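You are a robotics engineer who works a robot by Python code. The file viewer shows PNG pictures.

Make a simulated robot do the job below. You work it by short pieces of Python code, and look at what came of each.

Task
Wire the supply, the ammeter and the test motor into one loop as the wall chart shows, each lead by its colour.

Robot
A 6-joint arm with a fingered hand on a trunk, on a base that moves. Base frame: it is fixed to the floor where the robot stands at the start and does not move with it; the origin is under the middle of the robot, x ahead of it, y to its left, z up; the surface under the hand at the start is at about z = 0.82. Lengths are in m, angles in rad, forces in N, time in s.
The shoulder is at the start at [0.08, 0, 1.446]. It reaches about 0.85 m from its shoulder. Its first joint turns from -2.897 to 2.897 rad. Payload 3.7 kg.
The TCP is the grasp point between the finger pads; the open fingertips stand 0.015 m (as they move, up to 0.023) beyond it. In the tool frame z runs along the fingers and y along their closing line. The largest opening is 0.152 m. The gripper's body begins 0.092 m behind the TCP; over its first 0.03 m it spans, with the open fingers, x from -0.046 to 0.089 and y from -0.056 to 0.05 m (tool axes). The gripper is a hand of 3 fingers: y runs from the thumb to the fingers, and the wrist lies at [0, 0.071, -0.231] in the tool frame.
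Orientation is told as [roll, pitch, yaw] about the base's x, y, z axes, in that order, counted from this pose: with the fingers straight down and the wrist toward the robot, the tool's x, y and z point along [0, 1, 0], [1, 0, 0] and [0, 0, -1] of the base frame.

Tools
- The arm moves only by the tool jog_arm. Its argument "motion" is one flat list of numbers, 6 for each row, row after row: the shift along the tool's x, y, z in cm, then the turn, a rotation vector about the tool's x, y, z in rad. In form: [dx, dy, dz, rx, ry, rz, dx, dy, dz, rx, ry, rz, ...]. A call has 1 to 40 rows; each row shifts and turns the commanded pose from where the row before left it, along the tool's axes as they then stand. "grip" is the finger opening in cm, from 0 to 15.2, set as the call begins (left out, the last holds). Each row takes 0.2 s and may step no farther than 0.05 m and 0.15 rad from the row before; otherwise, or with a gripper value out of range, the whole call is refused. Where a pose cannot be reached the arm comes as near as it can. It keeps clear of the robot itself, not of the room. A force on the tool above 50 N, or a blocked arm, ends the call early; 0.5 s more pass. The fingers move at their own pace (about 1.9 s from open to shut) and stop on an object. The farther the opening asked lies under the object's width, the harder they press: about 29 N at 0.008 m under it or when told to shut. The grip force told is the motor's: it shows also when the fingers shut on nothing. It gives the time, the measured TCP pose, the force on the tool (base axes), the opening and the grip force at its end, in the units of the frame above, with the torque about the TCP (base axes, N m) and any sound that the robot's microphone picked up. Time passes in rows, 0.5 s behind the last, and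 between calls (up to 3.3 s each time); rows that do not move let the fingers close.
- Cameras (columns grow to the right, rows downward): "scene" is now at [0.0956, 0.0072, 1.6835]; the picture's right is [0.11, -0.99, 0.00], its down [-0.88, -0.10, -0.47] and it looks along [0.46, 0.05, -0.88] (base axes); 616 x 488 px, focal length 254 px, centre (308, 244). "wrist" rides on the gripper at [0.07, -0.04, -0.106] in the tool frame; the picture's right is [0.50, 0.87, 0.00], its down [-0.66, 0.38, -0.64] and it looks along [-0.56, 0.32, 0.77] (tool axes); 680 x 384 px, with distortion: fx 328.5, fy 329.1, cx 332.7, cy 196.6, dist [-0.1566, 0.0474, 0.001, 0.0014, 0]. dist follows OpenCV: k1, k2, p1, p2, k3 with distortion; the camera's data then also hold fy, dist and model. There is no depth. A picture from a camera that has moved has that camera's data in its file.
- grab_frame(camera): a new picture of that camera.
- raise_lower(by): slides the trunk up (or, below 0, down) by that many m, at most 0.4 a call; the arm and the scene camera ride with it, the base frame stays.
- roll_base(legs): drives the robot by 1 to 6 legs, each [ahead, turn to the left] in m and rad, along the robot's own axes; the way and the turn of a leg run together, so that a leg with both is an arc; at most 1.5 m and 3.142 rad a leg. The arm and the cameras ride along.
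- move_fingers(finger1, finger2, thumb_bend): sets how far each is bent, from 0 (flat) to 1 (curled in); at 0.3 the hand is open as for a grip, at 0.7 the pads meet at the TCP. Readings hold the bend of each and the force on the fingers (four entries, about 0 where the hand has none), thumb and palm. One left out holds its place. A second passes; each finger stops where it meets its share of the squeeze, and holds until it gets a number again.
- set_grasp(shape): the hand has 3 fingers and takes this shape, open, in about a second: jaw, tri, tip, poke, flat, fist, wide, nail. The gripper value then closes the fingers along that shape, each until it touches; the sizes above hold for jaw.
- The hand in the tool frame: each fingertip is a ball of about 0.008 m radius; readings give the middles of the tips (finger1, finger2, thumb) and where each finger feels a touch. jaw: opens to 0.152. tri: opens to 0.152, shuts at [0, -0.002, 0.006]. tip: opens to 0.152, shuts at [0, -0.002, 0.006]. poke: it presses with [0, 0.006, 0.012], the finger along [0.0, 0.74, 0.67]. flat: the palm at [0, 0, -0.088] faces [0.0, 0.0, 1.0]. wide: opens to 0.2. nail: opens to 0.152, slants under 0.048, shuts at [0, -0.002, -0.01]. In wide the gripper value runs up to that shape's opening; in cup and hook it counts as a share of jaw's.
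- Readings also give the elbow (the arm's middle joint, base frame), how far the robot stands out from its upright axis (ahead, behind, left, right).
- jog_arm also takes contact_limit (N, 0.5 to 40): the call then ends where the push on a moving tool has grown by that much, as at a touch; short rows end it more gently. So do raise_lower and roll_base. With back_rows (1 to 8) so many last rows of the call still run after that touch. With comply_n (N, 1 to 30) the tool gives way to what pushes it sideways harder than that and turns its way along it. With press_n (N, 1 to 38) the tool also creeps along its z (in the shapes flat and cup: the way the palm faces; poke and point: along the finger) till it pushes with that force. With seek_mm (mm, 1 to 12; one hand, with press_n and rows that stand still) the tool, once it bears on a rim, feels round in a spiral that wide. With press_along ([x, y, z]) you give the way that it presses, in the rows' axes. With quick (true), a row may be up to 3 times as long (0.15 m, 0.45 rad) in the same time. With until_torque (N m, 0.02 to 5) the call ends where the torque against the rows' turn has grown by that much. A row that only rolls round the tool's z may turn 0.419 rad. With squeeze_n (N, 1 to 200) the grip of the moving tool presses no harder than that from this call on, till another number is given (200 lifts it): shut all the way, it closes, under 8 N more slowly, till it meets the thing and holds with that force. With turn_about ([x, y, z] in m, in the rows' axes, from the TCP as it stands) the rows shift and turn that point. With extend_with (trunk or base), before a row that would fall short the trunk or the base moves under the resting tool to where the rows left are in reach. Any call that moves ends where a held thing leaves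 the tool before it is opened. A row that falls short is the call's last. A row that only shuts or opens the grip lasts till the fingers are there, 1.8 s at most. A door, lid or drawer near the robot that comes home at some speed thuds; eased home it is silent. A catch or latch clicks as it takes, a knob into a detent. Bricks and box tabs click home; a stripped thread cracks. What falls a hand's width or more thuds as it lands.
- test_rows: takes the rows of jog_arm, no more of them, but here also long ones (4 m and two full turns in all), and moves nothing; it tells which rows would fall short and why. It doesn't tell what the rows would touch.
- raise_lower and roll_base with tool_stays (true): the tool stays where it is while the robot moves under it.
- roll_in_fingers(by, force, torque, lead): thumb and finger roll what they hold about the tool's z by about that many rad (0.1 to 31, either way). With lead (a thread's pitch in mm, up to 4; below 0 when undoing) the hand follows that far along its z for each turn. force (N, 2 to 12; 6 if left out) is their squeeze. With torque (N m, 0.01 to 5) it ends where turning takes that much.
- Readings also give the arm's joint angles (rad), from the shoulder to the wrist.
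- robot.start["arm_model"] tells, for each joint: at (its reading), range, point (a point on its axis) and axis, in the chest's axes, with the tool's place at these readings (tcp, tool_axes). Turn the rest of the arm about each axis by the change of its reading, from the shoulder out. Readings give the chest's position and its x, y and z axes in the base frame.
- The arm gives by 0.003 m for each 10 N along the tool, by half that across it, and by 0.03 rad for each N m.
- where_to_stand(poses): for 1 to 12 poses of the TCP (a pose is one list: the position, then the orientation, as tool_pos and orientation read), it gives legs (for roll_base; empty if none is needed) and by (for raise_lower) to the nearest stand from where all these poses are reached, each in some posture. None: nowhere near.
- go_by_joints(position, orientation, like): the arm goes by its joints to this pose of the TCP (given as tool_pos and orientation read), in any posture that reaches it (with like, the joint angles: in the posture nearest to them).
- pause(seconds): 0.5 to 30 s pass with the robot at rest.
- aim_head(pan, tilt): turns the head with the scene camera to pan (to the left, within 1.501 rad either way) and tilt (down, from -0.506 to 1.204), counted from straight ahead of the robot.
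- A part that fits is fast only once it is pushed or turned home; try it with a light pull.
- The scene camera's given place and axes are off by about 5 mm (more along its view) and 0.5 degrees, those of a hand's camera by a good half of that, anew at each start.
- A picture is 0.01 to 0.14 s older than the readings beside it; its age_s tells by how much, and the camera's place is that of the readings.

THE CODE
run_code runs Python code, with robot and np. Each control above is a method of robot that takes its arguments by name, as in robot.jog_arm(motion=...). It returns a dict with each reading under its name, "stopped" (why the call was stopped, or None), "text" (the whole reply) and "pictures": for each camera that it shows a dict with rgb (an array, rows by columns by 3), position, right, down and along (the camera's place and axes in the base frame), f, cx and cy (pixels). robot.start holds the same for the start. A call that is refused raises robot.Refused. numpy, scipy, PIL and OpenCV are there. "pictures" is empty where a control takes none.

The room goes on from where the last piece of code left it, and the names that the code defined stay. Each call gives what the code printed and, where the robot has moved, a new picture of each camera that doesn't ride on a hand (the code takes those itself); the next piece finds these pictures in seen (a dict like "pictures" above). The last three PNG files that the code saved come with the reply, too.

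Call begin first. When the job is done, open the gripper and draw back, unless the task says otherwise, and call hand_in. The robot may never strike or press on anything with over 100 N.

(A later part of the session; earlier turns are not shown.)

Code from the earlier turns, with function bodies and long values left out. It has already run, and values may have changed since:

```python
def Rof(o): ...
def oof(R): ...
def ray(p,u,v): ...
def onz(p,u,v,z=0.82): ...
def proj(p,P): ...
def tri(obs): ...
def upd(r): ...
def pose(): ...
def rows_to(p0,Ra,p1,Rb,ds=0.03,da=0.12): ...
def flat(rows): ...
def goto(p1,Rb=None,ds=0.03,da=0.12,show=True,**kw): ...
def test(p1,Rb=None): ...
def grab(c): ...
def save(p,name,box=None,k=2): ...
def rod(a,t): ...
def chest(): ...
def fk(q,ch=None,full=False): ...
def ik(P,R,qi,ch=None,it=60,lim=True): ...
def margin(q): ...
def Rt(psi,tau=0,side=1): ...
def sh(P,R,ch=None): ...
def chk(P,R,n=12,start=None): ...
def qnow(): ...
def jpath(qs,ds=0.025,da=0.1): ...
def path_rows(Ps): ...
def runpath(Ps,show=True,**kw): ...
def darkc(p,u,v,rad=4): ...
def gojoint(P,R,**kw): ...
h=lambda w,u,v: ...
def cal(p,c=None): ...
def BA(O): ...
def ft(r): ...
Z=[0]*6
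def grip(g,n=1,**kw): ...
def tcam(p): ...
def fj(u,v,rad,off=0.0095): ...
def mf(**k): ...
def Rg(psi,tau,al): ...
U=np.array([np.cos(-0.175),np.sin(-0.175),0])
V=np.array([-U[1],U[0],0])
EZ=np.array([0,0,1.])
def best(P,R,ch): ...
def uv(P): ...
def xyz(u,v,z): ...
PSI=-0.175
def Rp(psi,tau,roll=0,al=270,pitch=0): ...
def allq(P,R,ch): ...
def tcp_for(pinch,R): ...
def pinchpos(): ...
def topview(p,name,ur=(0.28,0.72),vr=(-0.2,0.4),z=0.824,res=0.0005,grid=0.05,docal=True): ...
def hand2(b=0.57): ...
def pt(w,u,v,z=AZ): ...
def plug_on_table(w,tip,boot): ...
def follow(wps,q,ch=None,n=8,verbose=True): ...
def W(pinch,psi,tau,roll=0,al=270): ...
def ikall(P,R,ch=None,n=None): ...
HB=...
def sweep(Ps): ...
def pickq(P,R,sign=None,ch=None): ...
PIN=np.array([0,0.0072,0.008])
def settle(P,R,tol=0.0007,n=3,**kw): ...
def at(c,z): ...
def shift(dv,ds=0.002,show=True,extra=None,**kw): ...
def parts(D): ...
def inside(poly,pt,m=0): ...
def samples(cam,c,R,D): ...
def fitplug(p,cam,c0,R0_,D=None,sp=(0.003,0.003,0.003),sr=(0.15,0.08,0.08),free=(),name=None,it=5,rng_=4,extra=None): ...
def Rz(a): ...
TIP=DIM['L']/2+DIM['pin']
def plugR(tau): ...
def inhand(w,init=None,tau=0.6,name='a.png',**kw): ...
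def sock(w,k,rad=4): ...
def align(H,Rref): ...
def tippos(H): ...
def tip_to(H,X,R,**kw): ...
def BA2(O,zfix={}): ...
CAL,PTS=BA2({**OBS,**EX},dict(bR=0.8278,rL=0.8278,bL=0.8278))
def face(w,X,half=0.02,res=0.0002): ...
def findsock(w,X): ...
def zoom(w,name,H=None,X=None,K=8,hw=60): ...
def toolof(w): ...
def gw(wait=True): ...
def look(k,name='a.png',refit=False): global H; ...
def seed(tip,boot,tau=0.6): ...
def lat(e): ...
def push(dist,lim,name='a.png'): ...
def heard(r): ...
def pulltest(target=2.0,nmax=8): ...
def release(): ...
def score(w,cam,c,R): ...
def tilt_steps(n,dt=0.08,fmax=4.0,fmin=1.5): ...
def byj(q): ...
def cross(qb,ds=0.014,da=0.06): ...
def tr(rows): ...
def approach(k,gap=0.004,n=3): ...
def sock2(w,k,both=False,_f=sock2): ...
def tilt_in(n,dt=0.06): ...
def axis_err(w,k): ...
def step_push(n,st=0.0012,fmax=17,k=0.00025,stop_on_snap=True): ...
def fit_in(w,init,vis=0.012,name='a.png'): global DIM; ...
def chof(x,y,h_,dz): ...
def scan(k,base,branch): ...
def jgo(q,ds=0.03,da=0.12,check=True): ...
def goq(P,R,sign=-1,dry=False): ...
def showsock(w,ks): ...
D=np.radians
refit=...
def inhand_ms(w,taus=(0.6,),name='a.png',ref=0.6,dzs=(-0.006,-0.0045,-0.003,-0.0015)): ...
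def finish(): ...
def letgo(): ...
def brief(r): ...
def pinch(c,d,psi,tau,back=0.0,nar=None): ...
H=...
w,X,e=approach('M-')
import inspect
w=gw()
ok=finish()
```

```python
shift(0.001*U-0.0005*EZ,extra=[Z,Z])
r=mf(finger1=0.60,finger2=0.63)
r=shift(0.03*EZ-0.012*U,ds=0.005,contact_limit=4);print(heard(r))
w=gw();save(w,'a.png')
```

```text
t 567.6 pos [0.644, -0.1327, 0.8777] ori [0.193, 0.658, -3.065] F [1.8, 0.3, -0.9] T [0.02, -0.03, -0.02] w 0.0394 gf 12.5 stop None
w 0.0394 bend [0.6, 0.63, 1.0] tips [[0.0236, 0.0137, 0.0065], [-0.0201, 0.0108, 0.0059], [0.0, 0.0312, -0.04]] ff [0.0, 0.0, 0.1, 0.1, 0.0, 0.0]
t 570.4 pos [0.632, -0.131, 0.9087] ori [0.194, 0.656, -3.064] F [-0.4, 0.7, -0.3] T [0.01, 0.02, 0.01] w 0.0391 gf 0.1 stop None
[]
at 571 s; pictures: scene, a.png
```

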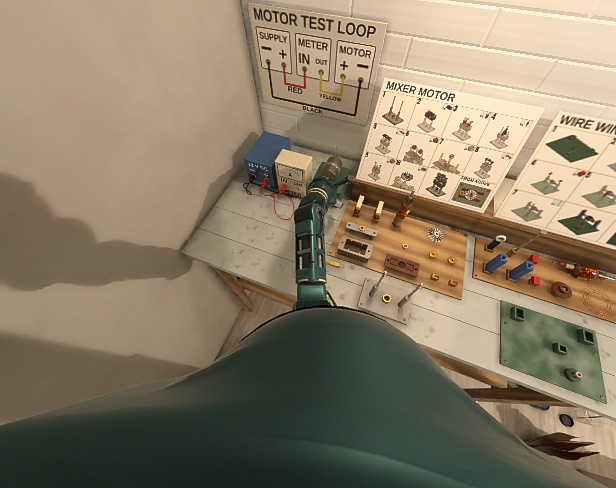

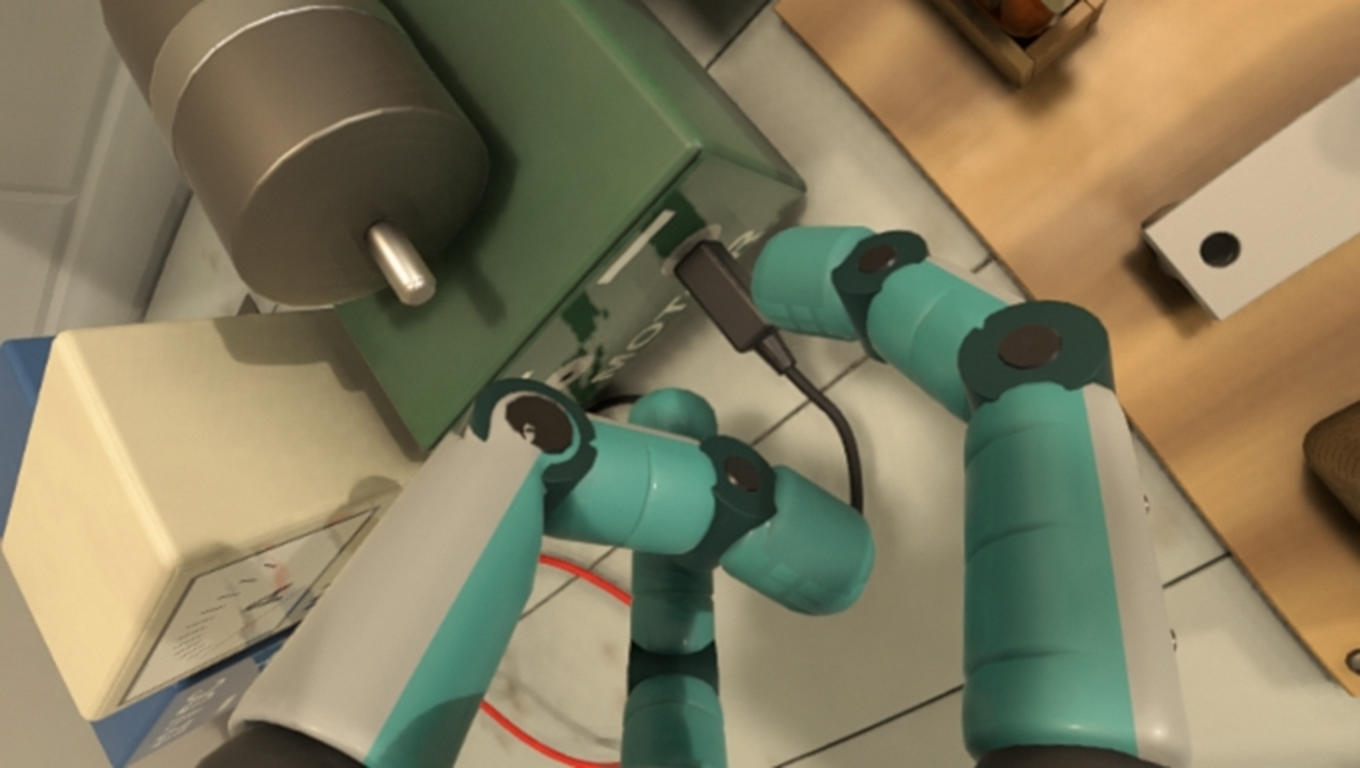

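```python
r=shift(0.04*EZ-0.08*U+0.02*V,ds=0.015);print(heard(r))
w=gw();save(w,'b.png')
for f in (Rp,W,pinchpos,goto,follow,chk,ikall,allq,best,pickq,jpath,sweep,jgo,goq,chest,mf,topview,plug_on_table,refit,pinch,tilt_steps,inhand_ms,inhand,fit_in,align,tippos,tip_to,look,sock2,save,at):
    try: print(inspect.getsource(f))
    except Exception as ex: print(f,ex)
print(PIN,TIP,qnow(),chest())
```

```text
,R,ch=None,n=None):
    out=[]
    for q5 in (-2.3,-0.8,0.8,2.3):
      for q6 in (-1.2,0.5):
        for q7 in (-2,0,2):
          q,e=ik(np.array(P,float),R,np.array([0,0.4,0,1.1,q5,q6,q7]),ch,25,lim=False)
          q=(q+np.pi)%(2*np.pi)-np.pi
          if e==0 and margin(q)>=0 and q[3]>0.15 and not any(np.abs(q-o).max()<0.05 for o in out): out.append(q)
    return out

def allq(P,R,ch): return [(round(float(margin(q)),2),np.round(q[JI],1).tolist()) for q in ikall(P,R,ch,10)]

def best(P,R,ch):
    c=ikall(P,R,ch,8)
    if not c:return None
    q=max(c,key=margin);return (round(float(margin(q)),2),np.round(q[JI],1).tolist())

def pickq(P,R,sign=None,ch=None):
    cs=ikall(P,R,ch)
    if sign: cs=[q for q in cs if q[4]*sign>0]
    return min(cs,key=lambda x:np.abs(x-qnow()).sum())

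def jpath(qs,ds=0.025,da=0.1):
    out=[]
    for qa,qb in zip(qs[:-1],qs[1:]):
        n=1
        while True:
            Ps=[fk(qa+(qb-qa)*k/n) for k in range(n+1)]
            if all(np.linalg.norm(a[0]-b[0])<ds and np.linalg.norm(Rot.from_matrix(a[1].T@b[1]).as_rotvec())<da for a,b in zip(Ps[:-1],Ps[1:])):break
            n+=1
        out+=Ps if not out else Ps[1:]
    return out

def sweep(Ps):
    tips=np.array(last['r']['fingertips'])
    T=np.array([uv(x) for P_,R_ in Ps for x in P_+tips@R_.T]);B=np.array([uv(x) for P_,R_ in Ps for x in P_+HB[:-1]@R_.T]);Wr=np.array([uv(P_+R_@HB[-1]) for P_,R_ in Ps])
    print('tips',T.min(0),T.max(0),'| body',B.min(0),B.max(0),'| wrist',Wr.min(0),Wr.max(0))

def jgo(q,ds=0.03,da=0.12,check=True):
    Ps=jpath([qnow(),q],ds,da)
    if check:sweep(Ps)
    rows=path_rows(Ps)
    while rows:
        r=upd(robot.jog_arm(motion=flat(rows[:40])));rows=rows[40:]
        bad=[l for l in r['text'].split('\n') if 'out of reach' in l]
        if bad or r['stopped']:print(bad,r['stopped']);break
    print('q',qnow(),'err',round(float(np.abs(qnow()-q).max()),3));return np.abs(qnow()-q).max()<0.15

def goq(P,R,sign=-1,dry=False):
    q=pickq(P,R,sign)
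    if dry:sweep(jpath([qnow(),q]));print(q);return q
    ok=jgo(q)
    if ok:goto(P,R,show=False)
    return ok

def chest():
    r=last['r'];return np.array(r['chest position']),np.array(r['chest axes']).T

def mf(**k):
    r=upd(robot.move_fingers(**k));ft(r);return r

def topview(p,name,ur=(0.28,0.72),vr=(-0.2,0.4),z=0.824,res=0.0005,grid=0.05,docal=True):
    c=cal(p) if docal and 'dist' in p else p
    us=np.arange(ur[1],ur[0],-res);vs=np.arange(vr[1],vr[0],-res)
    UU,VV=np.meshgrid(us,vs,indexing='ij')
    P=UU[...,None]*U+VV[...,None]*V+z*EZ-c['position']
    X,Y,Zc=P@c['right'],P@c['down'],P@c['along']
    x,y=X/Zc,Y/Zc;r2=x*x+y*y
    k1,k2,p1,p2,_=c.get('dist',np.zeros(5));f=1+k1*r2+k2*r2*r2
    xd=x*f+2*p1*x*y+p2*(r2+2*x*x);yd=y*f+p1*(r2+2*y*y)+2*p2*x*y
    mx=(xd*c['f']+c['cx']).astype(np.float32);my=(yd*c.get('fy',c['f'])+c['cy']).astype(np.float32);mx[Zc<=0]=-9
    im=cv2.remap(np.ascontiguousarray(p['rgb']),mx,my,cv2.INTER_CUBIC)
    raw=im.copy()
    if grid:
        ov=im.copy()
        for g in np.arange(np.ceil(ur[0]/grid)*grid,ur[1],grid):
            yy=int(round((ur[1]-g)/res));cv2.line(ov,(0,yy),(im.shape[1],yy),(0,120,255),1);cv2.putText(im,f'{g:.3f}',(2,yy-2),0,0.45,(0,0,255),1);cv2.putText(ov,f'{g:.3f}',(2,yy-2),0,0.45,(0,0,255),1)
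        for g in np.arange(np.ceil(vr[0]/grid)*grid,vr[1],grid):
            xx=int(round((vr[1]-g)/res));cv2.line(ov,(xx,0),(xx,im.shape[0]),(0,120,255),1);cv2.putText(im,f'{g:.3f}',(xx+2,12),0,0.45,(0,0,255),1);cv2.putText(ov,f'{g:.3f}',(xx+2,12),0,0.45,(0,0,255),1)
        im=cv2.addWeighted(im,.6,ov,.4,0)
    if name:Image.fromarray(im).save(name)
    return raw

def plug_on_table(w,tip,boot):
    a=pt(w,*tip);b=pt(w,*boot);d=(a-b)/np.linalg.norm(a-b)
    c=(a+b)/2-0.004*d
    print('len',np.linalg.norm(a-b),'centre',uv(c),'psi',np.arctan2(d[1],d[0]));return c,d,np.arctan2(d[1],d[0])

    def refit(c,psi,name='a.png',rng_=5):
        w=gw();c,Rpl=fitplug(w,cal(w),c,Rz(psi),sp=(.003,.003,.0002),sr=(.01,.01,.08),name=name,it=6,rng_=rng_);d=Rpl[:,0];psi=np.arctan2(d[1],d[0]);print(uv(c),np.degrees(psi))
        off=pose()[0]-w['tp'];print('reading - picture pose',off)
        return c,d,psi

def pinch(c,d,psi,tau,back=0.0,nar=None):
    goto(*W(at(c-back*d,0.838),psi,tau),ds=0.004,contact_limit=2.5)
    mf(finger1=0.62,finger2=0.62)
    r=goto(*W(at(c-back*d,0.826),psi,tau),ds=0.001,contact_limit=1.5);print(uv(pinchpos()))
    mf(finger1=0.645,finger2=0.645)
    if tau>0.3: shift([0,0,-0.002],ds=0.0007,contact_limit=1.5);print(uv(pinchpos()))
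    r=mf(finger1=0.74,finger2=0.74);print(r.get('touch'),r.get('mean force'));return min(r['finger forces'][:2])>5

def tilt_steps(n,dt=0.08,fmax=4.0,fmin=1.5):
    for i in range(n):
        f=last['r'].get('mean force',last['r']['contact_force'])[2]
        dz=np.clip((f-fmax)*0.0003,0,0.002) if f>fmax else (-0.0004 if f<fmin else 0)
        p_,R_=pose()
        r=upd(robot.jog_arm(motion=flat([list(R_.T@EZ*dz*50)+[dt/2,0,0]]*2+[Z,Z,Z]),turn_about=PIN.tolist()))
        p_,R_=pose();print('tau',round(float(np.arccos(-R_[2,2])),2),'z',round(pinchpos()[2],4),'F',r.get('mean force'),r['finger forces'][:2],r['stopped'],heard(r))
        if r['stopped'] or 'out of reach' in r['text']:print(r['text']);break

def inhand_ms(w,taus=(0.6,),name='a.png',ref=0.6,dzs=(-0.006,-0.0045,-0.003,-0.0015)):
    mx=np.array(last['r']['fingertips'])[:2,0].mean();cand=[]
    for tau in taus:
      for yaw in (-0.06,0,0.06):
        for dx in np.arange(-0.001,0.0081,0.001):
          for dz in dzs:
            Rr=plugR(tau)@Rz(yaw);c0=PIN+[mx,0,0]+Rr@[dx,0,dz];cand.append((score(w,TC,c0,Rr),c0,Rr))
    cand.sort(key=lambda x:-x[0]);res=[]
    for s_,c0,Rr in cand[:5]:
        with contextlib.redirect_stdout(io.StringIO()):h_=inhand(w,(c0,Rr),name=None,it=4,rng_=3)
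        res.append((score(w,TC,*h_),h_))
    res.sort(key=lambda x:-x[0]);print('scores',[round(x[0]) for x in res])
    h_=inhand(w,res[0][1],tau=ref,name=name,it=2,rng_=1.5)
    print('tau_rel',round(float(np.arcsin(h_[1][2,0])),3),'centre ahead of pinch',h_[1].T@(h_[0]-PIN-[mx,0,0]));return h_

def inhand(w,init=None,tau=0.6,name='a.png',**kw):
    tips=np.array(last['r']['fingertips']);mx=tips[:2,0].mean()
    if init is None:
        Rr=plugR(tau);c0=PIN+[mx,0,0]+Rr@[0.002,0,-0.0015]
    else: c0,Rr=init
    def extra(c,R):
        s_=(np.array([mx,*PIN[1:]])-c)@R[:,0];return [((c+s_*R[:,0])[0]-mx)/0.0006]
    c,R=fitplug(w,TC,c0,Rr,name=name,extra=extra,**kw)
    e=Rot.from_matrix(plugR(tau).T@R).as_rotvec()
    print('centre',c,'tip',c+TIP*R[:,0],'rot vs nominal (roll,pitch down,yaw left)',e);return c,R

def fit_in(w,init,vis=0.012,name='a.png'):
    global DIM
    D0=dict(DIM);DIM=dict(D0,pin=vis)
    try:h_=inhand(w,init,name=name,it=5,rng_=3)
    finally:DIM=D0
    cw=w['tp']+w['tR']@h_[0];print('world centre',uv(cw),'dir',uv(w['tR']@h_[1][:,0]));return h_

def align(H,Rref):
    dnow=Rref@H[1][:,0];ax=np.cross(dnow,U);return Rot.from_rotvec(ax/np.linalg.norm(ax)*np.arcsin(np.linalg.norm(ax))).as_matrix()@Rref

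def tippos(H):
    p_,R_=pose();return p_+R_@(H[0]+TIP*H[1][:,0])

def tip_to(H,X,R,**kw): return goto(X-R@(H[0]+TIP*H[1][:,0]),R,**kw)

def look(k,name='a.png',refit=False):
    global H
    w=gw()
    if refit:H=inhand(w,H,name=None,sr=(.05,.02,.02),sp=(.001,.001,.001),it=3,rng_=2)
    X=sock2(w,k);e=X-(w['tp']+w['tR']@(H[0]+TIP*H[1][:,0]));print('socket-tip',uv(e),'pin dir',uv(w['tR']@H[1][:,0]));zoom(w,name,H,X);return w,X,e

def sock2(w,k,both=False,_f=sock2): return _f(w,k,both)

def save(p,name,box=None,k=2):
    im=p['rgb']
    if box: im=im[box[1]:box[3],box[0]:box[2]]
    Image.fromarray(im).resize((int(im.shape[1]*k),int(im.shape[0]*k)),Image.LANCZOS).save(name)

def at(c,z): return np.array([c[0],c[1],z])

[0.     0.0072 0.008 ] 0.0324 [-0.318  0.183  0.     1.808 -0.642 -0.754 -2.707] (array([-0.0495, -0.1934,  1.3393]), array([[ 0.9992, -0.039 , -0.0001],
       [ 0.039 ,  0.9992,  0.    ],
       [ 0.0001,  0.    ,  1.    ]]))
at 573 s; pictures: scene, b.png
```

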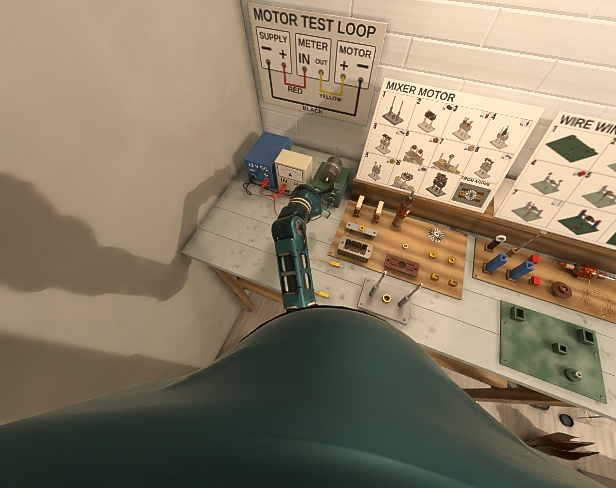

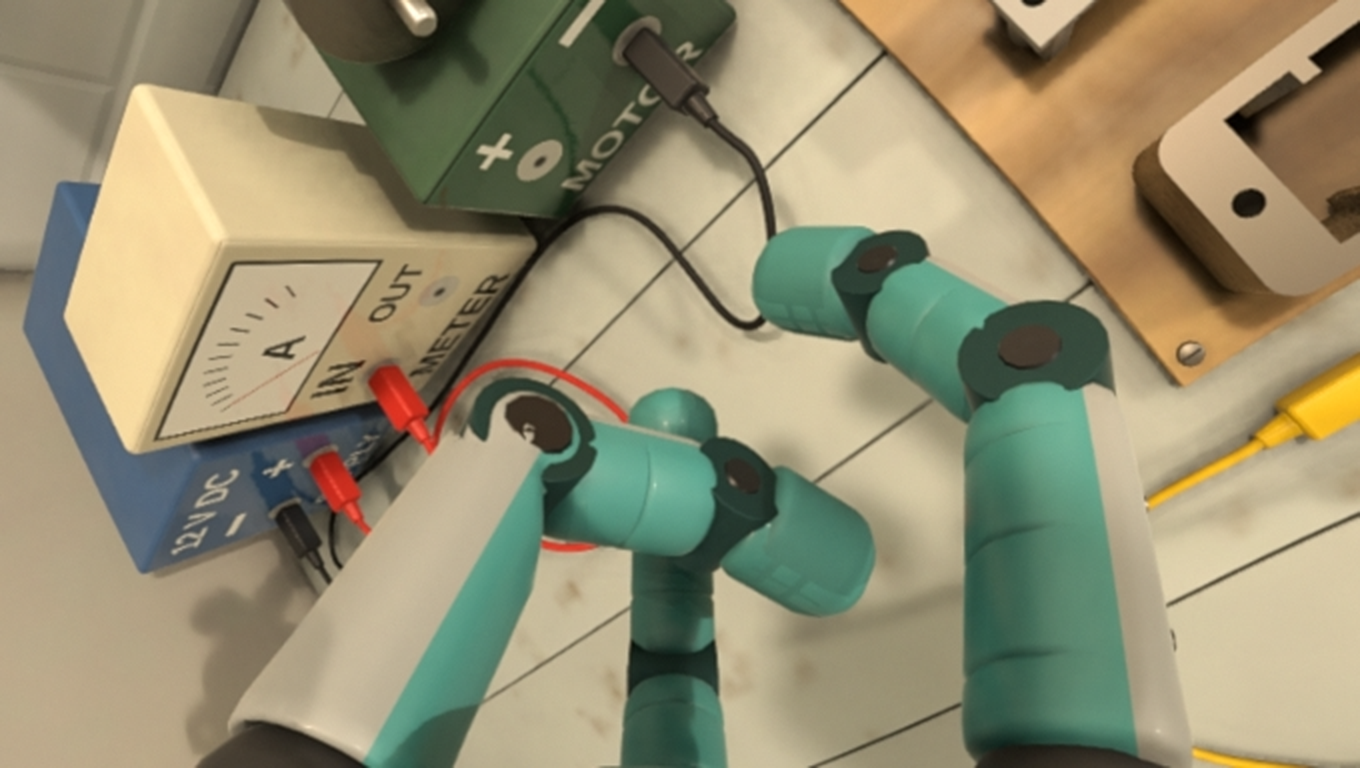

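```python
print(HB)
am=robot.start['arm_model'];print(am)
ch0=chest()
def chz(z):
    c=chest();p=c[0].copy();p[2]=z;return (p,c[1])
```

```text
[[ 0.046  0.05  -0.1  ]
 [-0.046  0.05  -0.1  ]
 [ 0.089 -0.056 -0.1  ]
 [-0.046 -0.056 -0.1  ]
 [ 0.055  0.03  -0.04 ]
 [-0.055  0.03  -0.04 ]
 [ 0.     0.071 -0.231]]
{'at': [-0.06126, 0.87563, 0.0, 0.43755, 0.04363, -2.0101, 0.06562], 'range': [[-2.86234, 2.86234], [-1.15192, 2.16421], [0.0, 0.0], [0.03491, 2.56563], [-2.86234, 2.86234], [-2.00713, 0.95993], [-3.00197, 3.00197]], 'point': [[0.0799, 0.0, 0.0983], [0.0799, 0.0, 0.0001], [0.1584, 0.0048, -0.0655], [0.364, 0.0174, -0.1916], [0.4359, 0.0218, -0.2468], [0.6076, 0.0324, -0.2922], [0.5627, 0.0324, -0.3458]], 'axis': [[0.0, 0.0, -1.0], [0.0613, -0.9981, 0.0], [0.0, 0.0, 0.0], [0.0613, -0.9981, 0.0], [0.9652, 0.0592, -0.2547], [0.0501, -0.9979, -0.0421], [-0.6428, 0.0001, -0.7661]], 'slides': [False, False, False, False, False, False, False], 'tcp': [0.5369, 0.0324, -0.5227], 'tool_axes': [[0.0001, 1.0, 0.0], [1.0, -0.0001, 0.0], [0.0, 0.0, -1.0]]}
at 573 s; pictures: none, as the robot has not moved
```

```python
cn=xyz(0.338,-0.114,0.8275);cf=xyz(0.449,-0.112,0.8275)
for z in (1.47,1.42,1.37,1.33):
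    print('chest',z)
    for nm,c in (('near',cn),('far',cf)):
        for tau in (0.0,0.3,0.62):
            print('  ',nm,tau,allq(*W(c,D(260),tau),chz(z)))
    print('   M+',allq(*W(PTS['M+']-0.03*U,PSI,0.62),chz(z)))
    print('   OUT',allq(*W(PTS['OUT']-0.03*U,PSI,0.62),chz(z)))
print(qnow())
```

```text
chest 1.47
   near 0.0 [(0.25, [-0.2, 0.0, 1.4, -0.6, -1.8, -1.2])]
   near 0.3 [(0.1, [-0.4, 0.2, 1.1, -0.8, -1.9, -1.0])]
   near 0.62 []
   far 0.0 [(0.44, [-0.1, 0.4, 0.9, -0.7, -1.6, -1.1])]
   far 0.3 []
   far 0.62 []
   M+ []
   OUT []
chest 1.42
   near 0.0 [(0.09, [-0.2, 0.0, 1.6, -0.7, -1.9, -1.3])]
   near 0.3 []
   near 0.62 []
   far 0.0 [(0.25, [-0.1, 0.3, 1.2, -0.7, -1.8, -1.3])]
   far 0.3 [(0.19, [-0.3, 0.5, 0.8, -0.9, -1.8, -1.1])]
   far 0.62 []
   M+ [(0.56, [-0.3, 0.6, 0.6, -1.8, -0.5, -1.2]), (0.47, [-0.3, 0.6, 0.6, 1.4, 0.5, 1.9])]
   OUT []
chest 1.37
   near 0.0 []
   near 0.3 []
   near 0.62 []
   far 0.0 [(0.1, [-0.1, 0.3, 1.4, -0.7, -1.9, -1.4])]
   far 0.3 [(0.04, [-0.3, 0.4, 1.1, -0.9, -2.0, -1.3])]
   far 0.62 [(0.05, [-0.4, 0.7, 0.4, -1.1, -2.0, -0.9])]
   M+ [(0.95, [-0.3, 0.5, 1.0, -1.2, -0.5, -1.8]), (0.45, [-0.3, 0.5, 1.0, 1.9, 0.5, 1.3])]
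   OUT [(0.55, [-0.4, 0.7, 0.6, -1.5, -0.6, -1.4]), (0.35, [-0.4, 0.7, 0.6, 1.6, 0.6, 1.7])]
chest 1.33
   near 0.0 []
   near 0.3 []
   near 0.62 []
   far 0.0 []
   far 0.3 []
   far 0.62 []
   M+ [(0.89, [-0.3, 0.5, 1.2, -1.0, -0.6, -2.1]), (0.37, [-0.3, 0.5, 1.2, 2.2, 0.6, 1.0])]
   OUT [(0.85, [-0.4, 0.6, 0.9, -1.2, -0.7, -1.8]), (0.31, [-0.4, 0.6, 0.9, 1.9, 0.7, 1.3])]
[-0.318  0.183  0.     1.808 -0.642 -0.754 -2.707]
at 573 s; pictures: none, as the robot has not moved
```

```python
r=upd(robot.raise_lower(by=1.425-chest()[0][2]));brief(r);print(chest()[0])
P,R=W(xyz(0.43,-0.05,0.93),D(275),0.1)
q=goq(P,R,dry=True)
```

```text
t 574.9 pos [0.5569, -0.0976, 1.0344] ori [0.196, 0.657, -3.066] F [0.1, 0.7, -0.3] T [-0.01, 0.03, 0.0] w 0.0391 gf 0.0 stop None
[-0.0481 -0.1924  1.4226]
tips [ 0.4051 -0.0493  0.9295] [0.5619 0.0175 1.0469] | body [ 0.3576 -0.1373  0.9747] [0.5567 0.0619 1.1596] | wrist [ 0.3653 -0.0034  1.1614] [0.4074 0.0344 1.1701]
[-0.3456  0.3356  0.      1.5555 -0.8541 -2.0031 -1.6052]
at 575 s; pictures: scene
```

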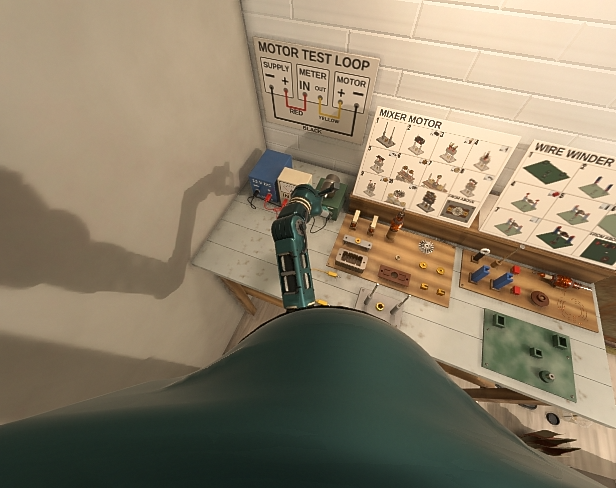

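```python
r=upd(robot.raise_lower(by=1.472-chest()[0][2]));brief(r);print(chest()[0])
P,R=W(xyz(0.42,-0.07,0.925),D(280),0.0)
q=goq(P,R,dry=True);print(margin(q))
if margin(q)>0.08:
    goq(P,R);w=gw();save(w,'a.png');topview(w,'b.png',ur=(0.28,0.62),vr=(-0.25,0.12),res=0.0004)
```

```text
t 576.1 pos [0.5564, -0.0968, 1.0834] ori [0.196, 0.657, -3.066] F [0.6, 0.3, -0.5] T [-0.04, 0.01, 0.0] w 0.0391 gf 0.2 stop None
[-0.0482 -0.1937  1.4702]
tips [ 0.3951 -0.0715  0.9257] [0.5619 0.0159 1.0963] | body [ 0.358  -0.1617  0.973 ] [0.5568 0.0605 1.209 ] | wrist [ 0.3655 -0.0101  1.164 ] [ 0.3981 -0.0046  1.2196]
[-0.2616  0.2305  0.      1.5403 -0.7148 -1.8043 -1.6049]
0.20281502243433258
tips [ 0.3951 -0.0715  0.9257] [0.5619 0.0159 1.0963] | body [ 0.358  -0.1616  0.973 ] [0.5568 0.0605 1.209 ] | wrist [ 0.3655 -0.0101  1.164 ] [ 0.3981 -0.0046  1.2196]
q [-0.26   0.225  0.     1.548 -0.71  -1.803 -1.604] err 0.008
at 581 s; pictures: scene, a.png, b.png
```

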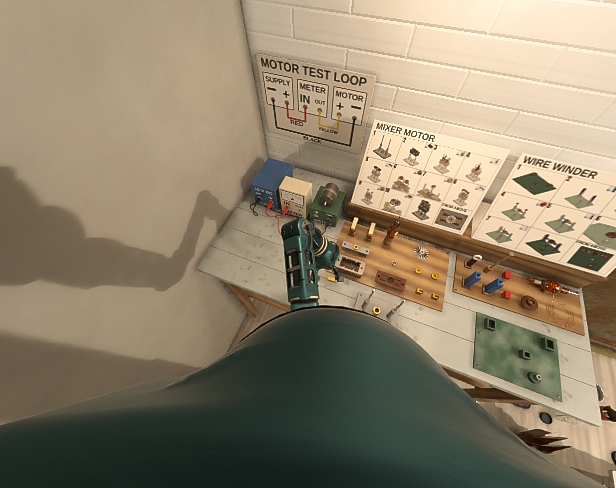

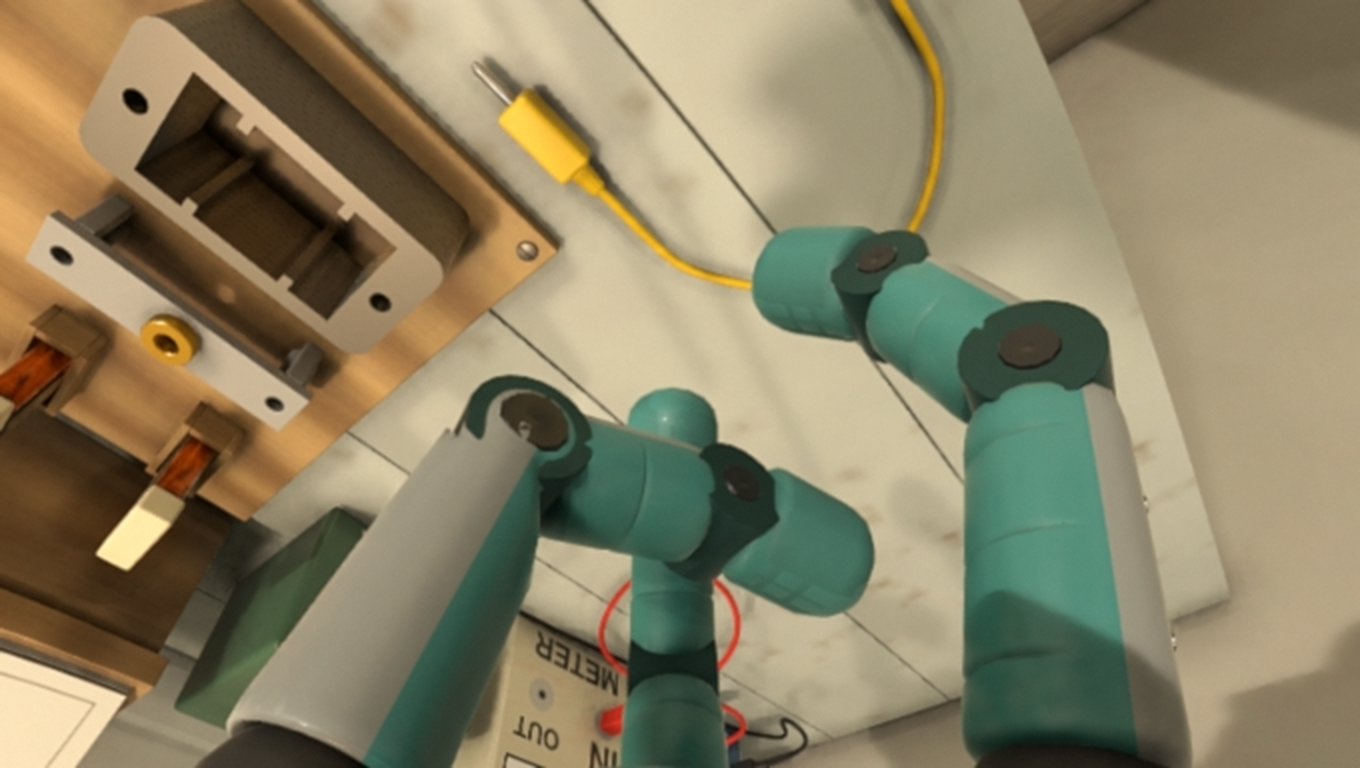

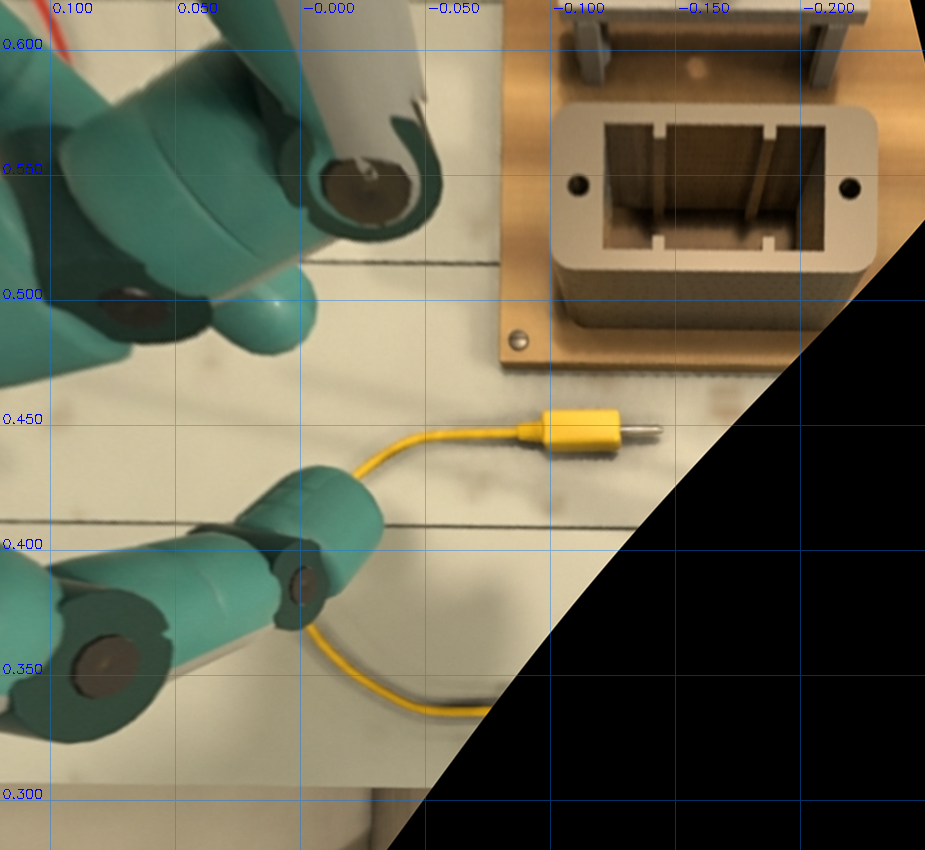

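```python
c,d,psi=plug_on_table(w,(474,62),(603,192))
c,d,psi=refit(c,psi)
cs_=xyz(0.50,0.04,0.8275)
for z in (1.47,1.45,1.43,1.41,1.39):
    ch=chz(z);print(z)
    wps=[W(at(c,0.87),psi,0.25),W(at(c,0.826),psi,0.25),W(at(c,0.845),psi,0.25),W(at(cs_,0.845),D(335),0.25),W(cs_,D(335),0.25),W(cs_,D(335),0.7)]
    try:follow(wps,pickq(*wps[0],-1,ch),ch)
    except Exception as ex:print(ex)
```

```text
len 0.05842193397080605 centre [ 0.4459 -0.1116  0.8275] psi -1.7327309387028993
fit n 124 rms 0.32 dx [ 0.0014  0.0005 -0.    ] dr [ 0.0004 -0.0002 -0.0075] sd [0.0001 0.0001 0.0002 0.0088 0.0096 0.0054] {}
[ 0.4464 -0.113   0.8275] -99.70858649079217
reading - picture pose [-0.001   0.0014 -0.0018]
1.47
  margins [0.23, 0.31, 0.38, 0.67, -0.02] maxstep 0.25 [[-0.2, 0.4, 0.9, -0.8, -1.8, -1.1], [-0.2, 0.6, 0.4, -0.8, -1.6, -0.9], [-0.2, 0.5, 0.7, -0.8, -1.7, -1.0], [-0.5, 0.4, 0.9, -1.0, -0.9, -1.7], [-0.5, 0.5, 0.7, -1.1, -0.8, -1.6], [-0.6, 0.6, 0.2, -1.8, -1.1, -0.7]]
1.45
  margins [0.17, 0.23, 0.31, 0.85, 0.41] maxstep 0.15 [[-0.2, 0.4, 1.0, -0.9, -1.9, -1.2], [-0.2, 0.5, 0.7, -0.8, -1.7, -1.0], [-0.2, 0.5, 0.9, -0.8, -1.8, -1.1], [-0.5, 0.4, 1.0, -0.9, -0.9, -1.8], [-0.5, 0.4, 0.9, -1.0, -0.9, -1.7], [-0.6, 0.5, 0.4, -1.7, -1.1, -0.9]]
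1.43
  margins [0.11, 0.16, 0.24, 0.98, 0.71] maxstep 0.13 [[-0.2, 0.4, 1.1, -0.9, -1.9, -1.3], [-0.2, 0.5, 0.9, -0.8, -1.8, -1.1], [-0.2, 0.4, 1.0, -0.9, -1.8, -1.2], [-0.5, 0.4, 1.1, -0.9, -1.0, -1.9], [-0.5, 0.4, 1.0, -0.9, -0.9, -1.8], [-0.6, 0.3, 0.7, -1.6, -1.1, -1.1]]
1.41
  margins [0.05, 0.11, 0.19, 0.96, 0.89] maxstep 0.13 [[-0.2, 0.4, 1.2, -0.9, -2.0, -1.3], [-0.2, 0.4, 1.0, -0.9, -1.8, -1.2], [-0.2, 0.4, 1.1, -0.9, -1.9, -1.2], [-0.5, 0.3, 1.2, -0.8, -1.1, -2.0], [-0.5, 0.4, 1.1, -0.9, -1.0, -1.9], [-0.6, 0.3, 0.9, -1.6, -1.1, -1.3]]
1.39
min() iterable argument is empty
at 581 s; pictures: scene, a.png
```

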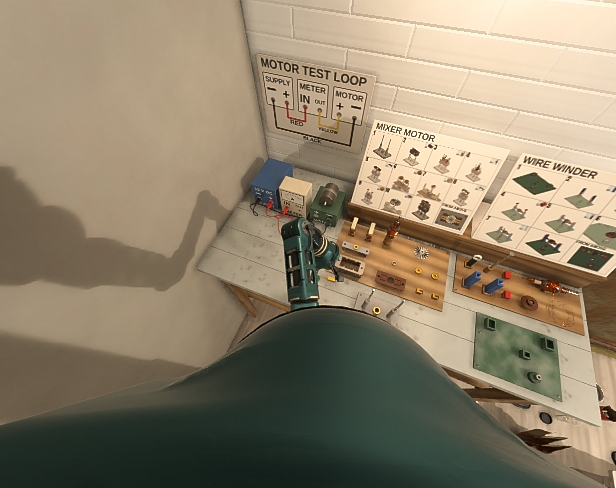

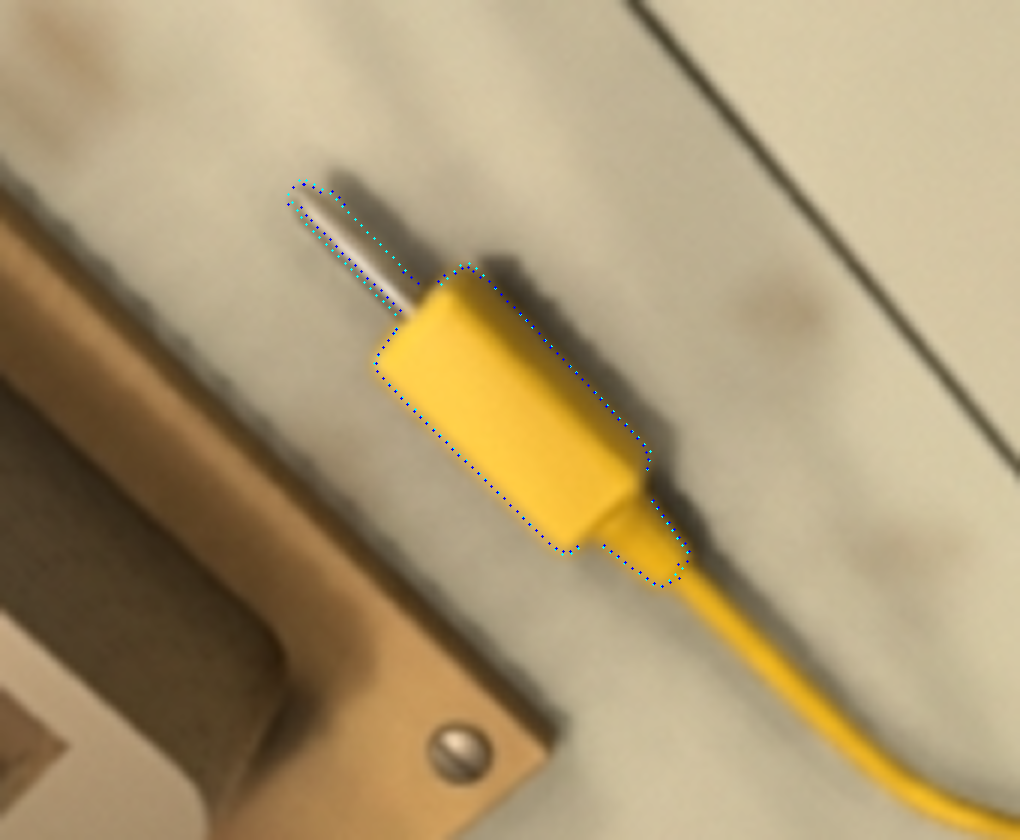

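```python
r=upd(robot.raise_lower(by=1.443-chest()[0][2]));brief(r);print(chest()[0])
mf(finger1=0.62,finger2=0.63)
tau=0.25
goto(*W(at(c-0.004*d,0.885),psi,tau),ds=0.01,contact_limit=3)
goto(*W(at(c-0.004*d,0.855),psi,tau),ds=0.005,contact_limit=2)
c,d,psi=refit(c,psi)
w=gw();save(w,'b.png');print(qnow())
```

```text
t 582.1 pos [0.4021, -0.1467, 0.9064] ori [0.005, 0.002, 1.747] F [0.1, -0.6, -0.5] T [-0.01, 0.0, 0.0] w 0.039 gf 0.0 stop None
[-0.0479 -0.1938  1.4478]
w 0.0383 bend [0.62, 0.63, 1.0] tips [[0.0209, 0.0123, 0.0065], [-0.0182, 0.0114, 0.0065], [0.0001, 0.0302, -0.0399]] ff [0.0, 0.0, 0.0, 0.0, 0.0, 0.0]
t 585.5 pos [0.4197, -0.1919, 0.8943] ori [0.002, 0.254, 1.402] F [0.1, 0.1, 0.2] T [0.0, 0.0, 0.01] w 0.0387 gf 0.1 stop None
t 587.1 pos [0.4207, -0.1888, 0.8659] ori [-0.003, 0.245, 1.404] F [-1.1, 0.1, 0.3] T [-0.03, 0.01, -0.02] w 0.0386 gf 0.0 stop None
fit n 130 rms 0.31 dx [-0.0009  0.0001  0.    ] dr [-0.0036 -0.0002 -0.0206] sd [0.0001 0.0001 0.0002 0.0092 0.0095 0.0054] {}
[ 0.4465 -0.1121  0.8275] -100.88967428530493
reading - picture pose [ 0.      0.0016 -0.0022]
[-0.253  0.436  0.     0.955 -0.845 -1.82  -1.141]
at 588 s; pictures: scene, a.png, b.png
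```

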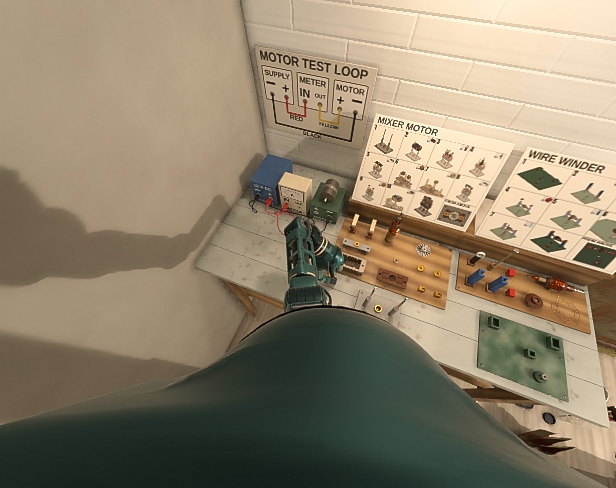

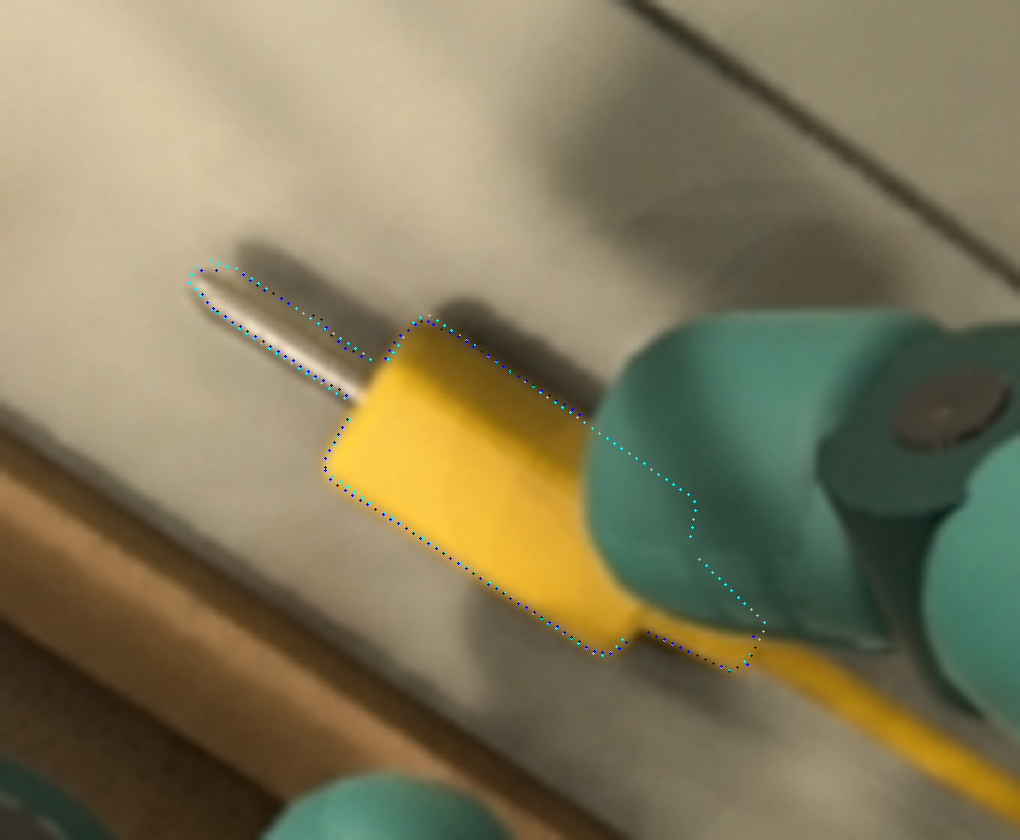

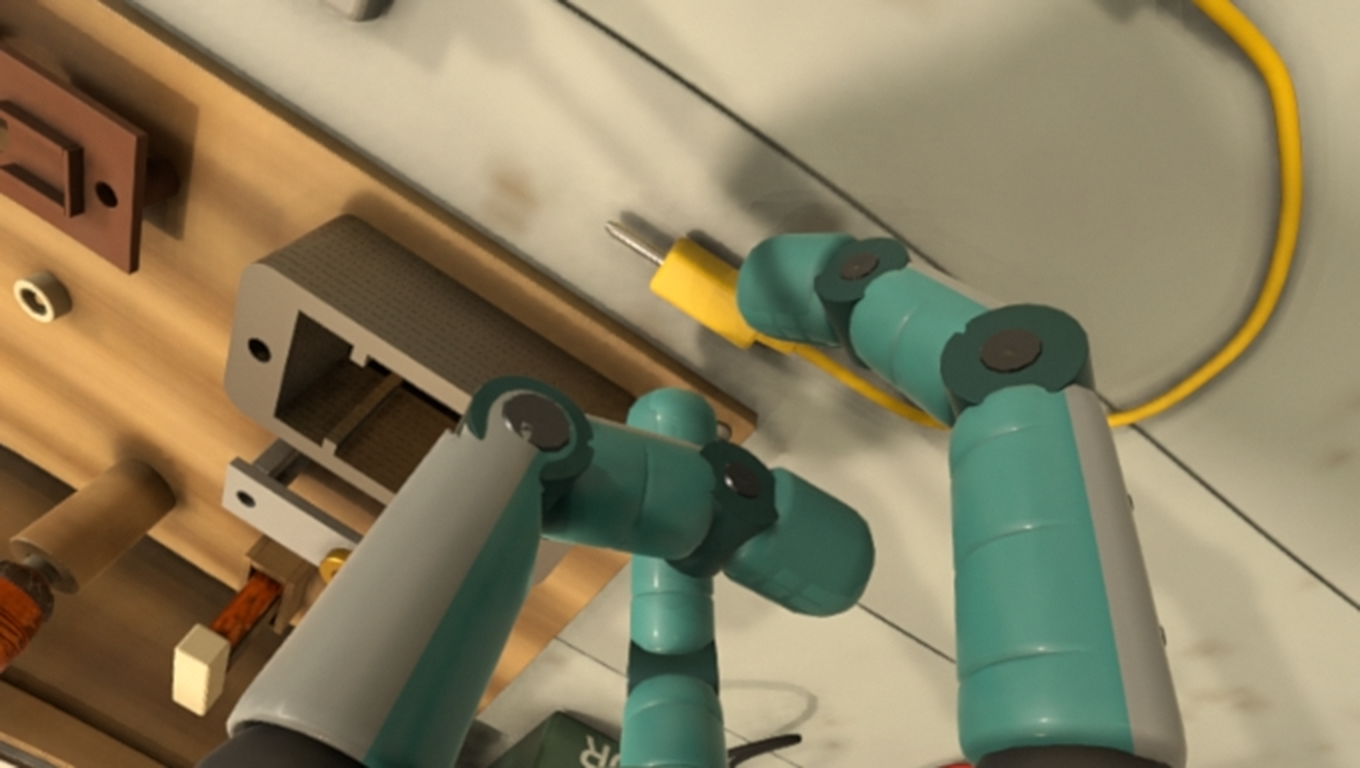

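```python
mf(finger1=0.625,finger2=0.64)
goto(*W(at(c-0.002*d-0.0005*U,0.838),psi,tau),ds=0.002,contact_limit=1.5);print(uv(pinchpos()))
r=goto(*W(at(c-0.002*d-0.0005*U,0.826),psi,tau),ds=0.001,contact_limit=1.5);print(uv(pinchpos()),r['finger forces'],r.get('touch'))
w=gw();save(w,'b.png')
```

```text
w 0.0385 bend [0.62, 0.64, 1.0] tips [[0.0209, 0.0123, 0.0065], [-0.0174, 0.0102, 0.0067], [0.0003, 0.0298, -0.0384]] ff [0.0, 0.0, 0.1, 0.1, 0.1, 0.0]
t 591.4 pos [0.4189, -0.1916, 0.8465] ori [-0.002, 0.254, 1.376] F [-1.2, -0.7, 0.7] T [-0.02, 0.01, -0.01] w 0.0386 gf 0.1 stop None
[ 0.446  -0.1108  0.8369]
t 593.9 pos [0.4196, -0.1921, 0.8391] ori [-0.002, 0.254, 1.377] F [0.1, 0.3, -1.0] T [0.02, 0.02, 0.01] w 0.0381 gf 0.1 stop stopped in row 10: the force on the tool changed by as much as was asked; the commanded pose now lies on the row's line, as far along as the tool got
[ 0.4467 -0.1112  0.8295] [0.1, 0.1, 0.0, 0.0, 0.0, 0.0] None
at 594 s; pictures: scene, b.png
```

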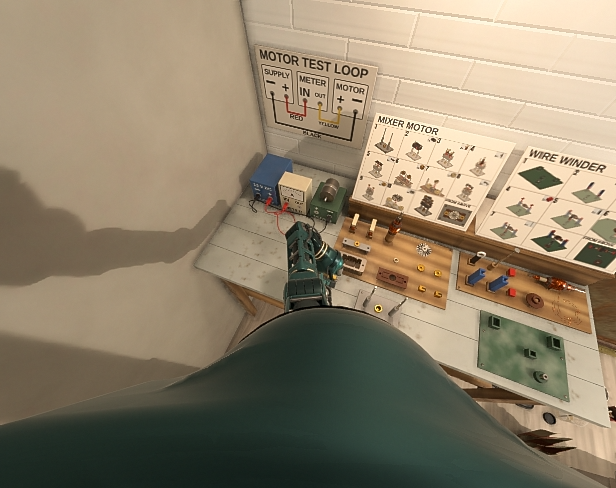

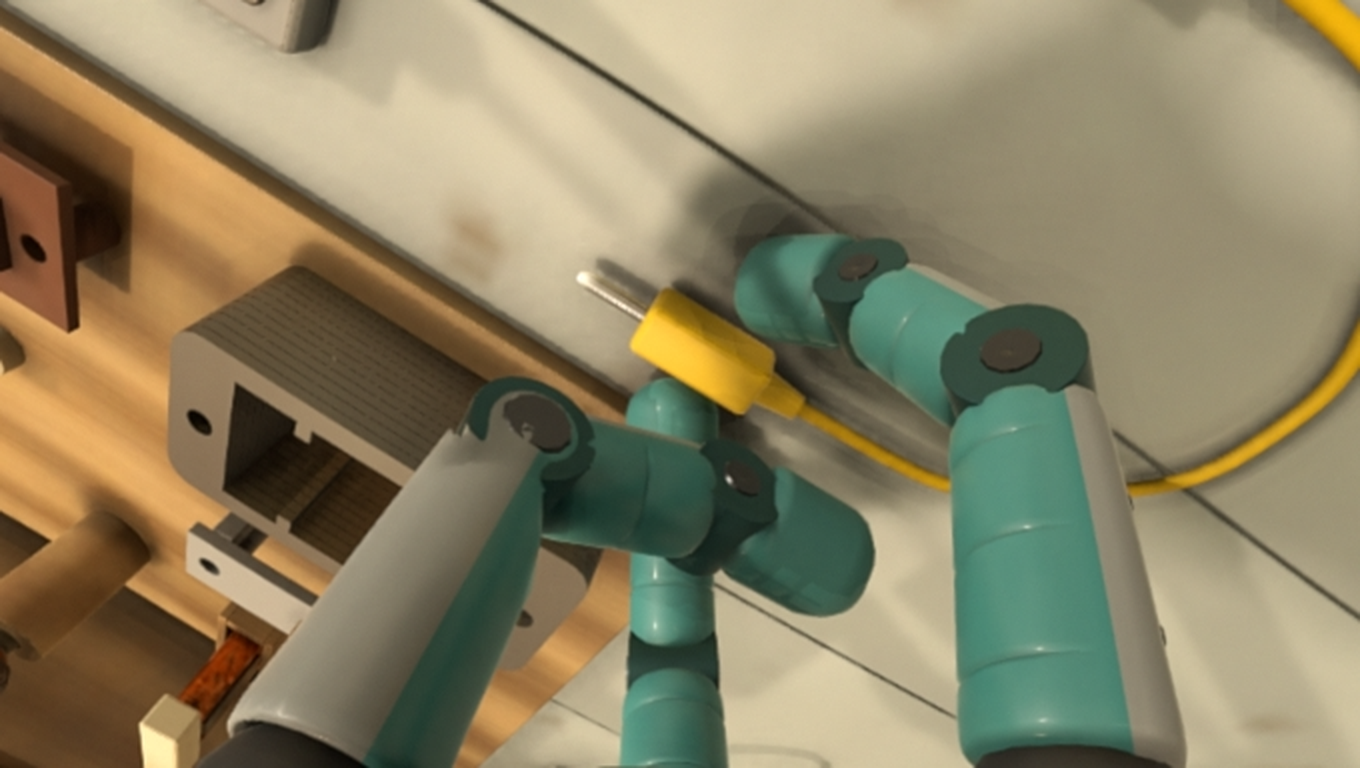

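```python
mf(finger1=0.645,finger2=0.645)
r=mf(finger1=0.74,finger2=0.74);print(r.get('touch'),r.get('mean force'))
if min(r['finger forces'][:2])>5:
    shift([0,0,0.012],ds=0.003,contact_limit=4)
    w=gw();H=inhand_ms(w,taus=(0.25,),ref=0.25);save(w,'b.png')
```

```text
w 0.0379 bend [0.64, 0.64, 1.0] tips [[0.017, 0.0101, 0.0054], [-0.0174, 0.0102, 0.0067], [0.0002, 0.0296, -0.0402]] ff [0.0, 0.0, 0.0, 0.0, 0.1, 0.0]
w 0.0385 bend [0.67, 0.67, 1.0] tips [[0.0117, 0.0079, 0.0059], [-0.0112, 0.007, 0.0062], [0.0002, 0.0296, -0.0402]] ff [12.2, 12.1, 0.0, 0.0, 0.1, 0.0]
[[0.0065, 0.0068, 0.0064], [-0.0063, 0.0065, 0.007], None] [0.06, 0.11, -0.02]
t 597.7 pos [0.4183, -0.1929, 0.8532] ori [-0.003, 0.253, 1.376] F [-0.6, -0.4, 0.3] T [-0.02, 0.0, -0.02] w 0.0386 gf 12.5 stop None
scores [248, 248, 247, 247, 245]
fit n 111 rms 0.24 dx [ 0.      0.     -0.0001] dr [-0.0062  0.0077  0.0039] sd [0.0001 0.0002 0.0004 0.0322 0.02   0.0105] {}
centre [0.0006 0.006  0.0116] tip [-0.0004 -0.0248  0.0214] rot vs nominal (roll,pitch down,yaw left) [0.0212 0.0569 0.031 ]
tau_rel 0.306 centre ahead of pinch [ 0.0022 -0.0005 -0.0031]
at 598 s; pictures: scene, a.png, b.png
```

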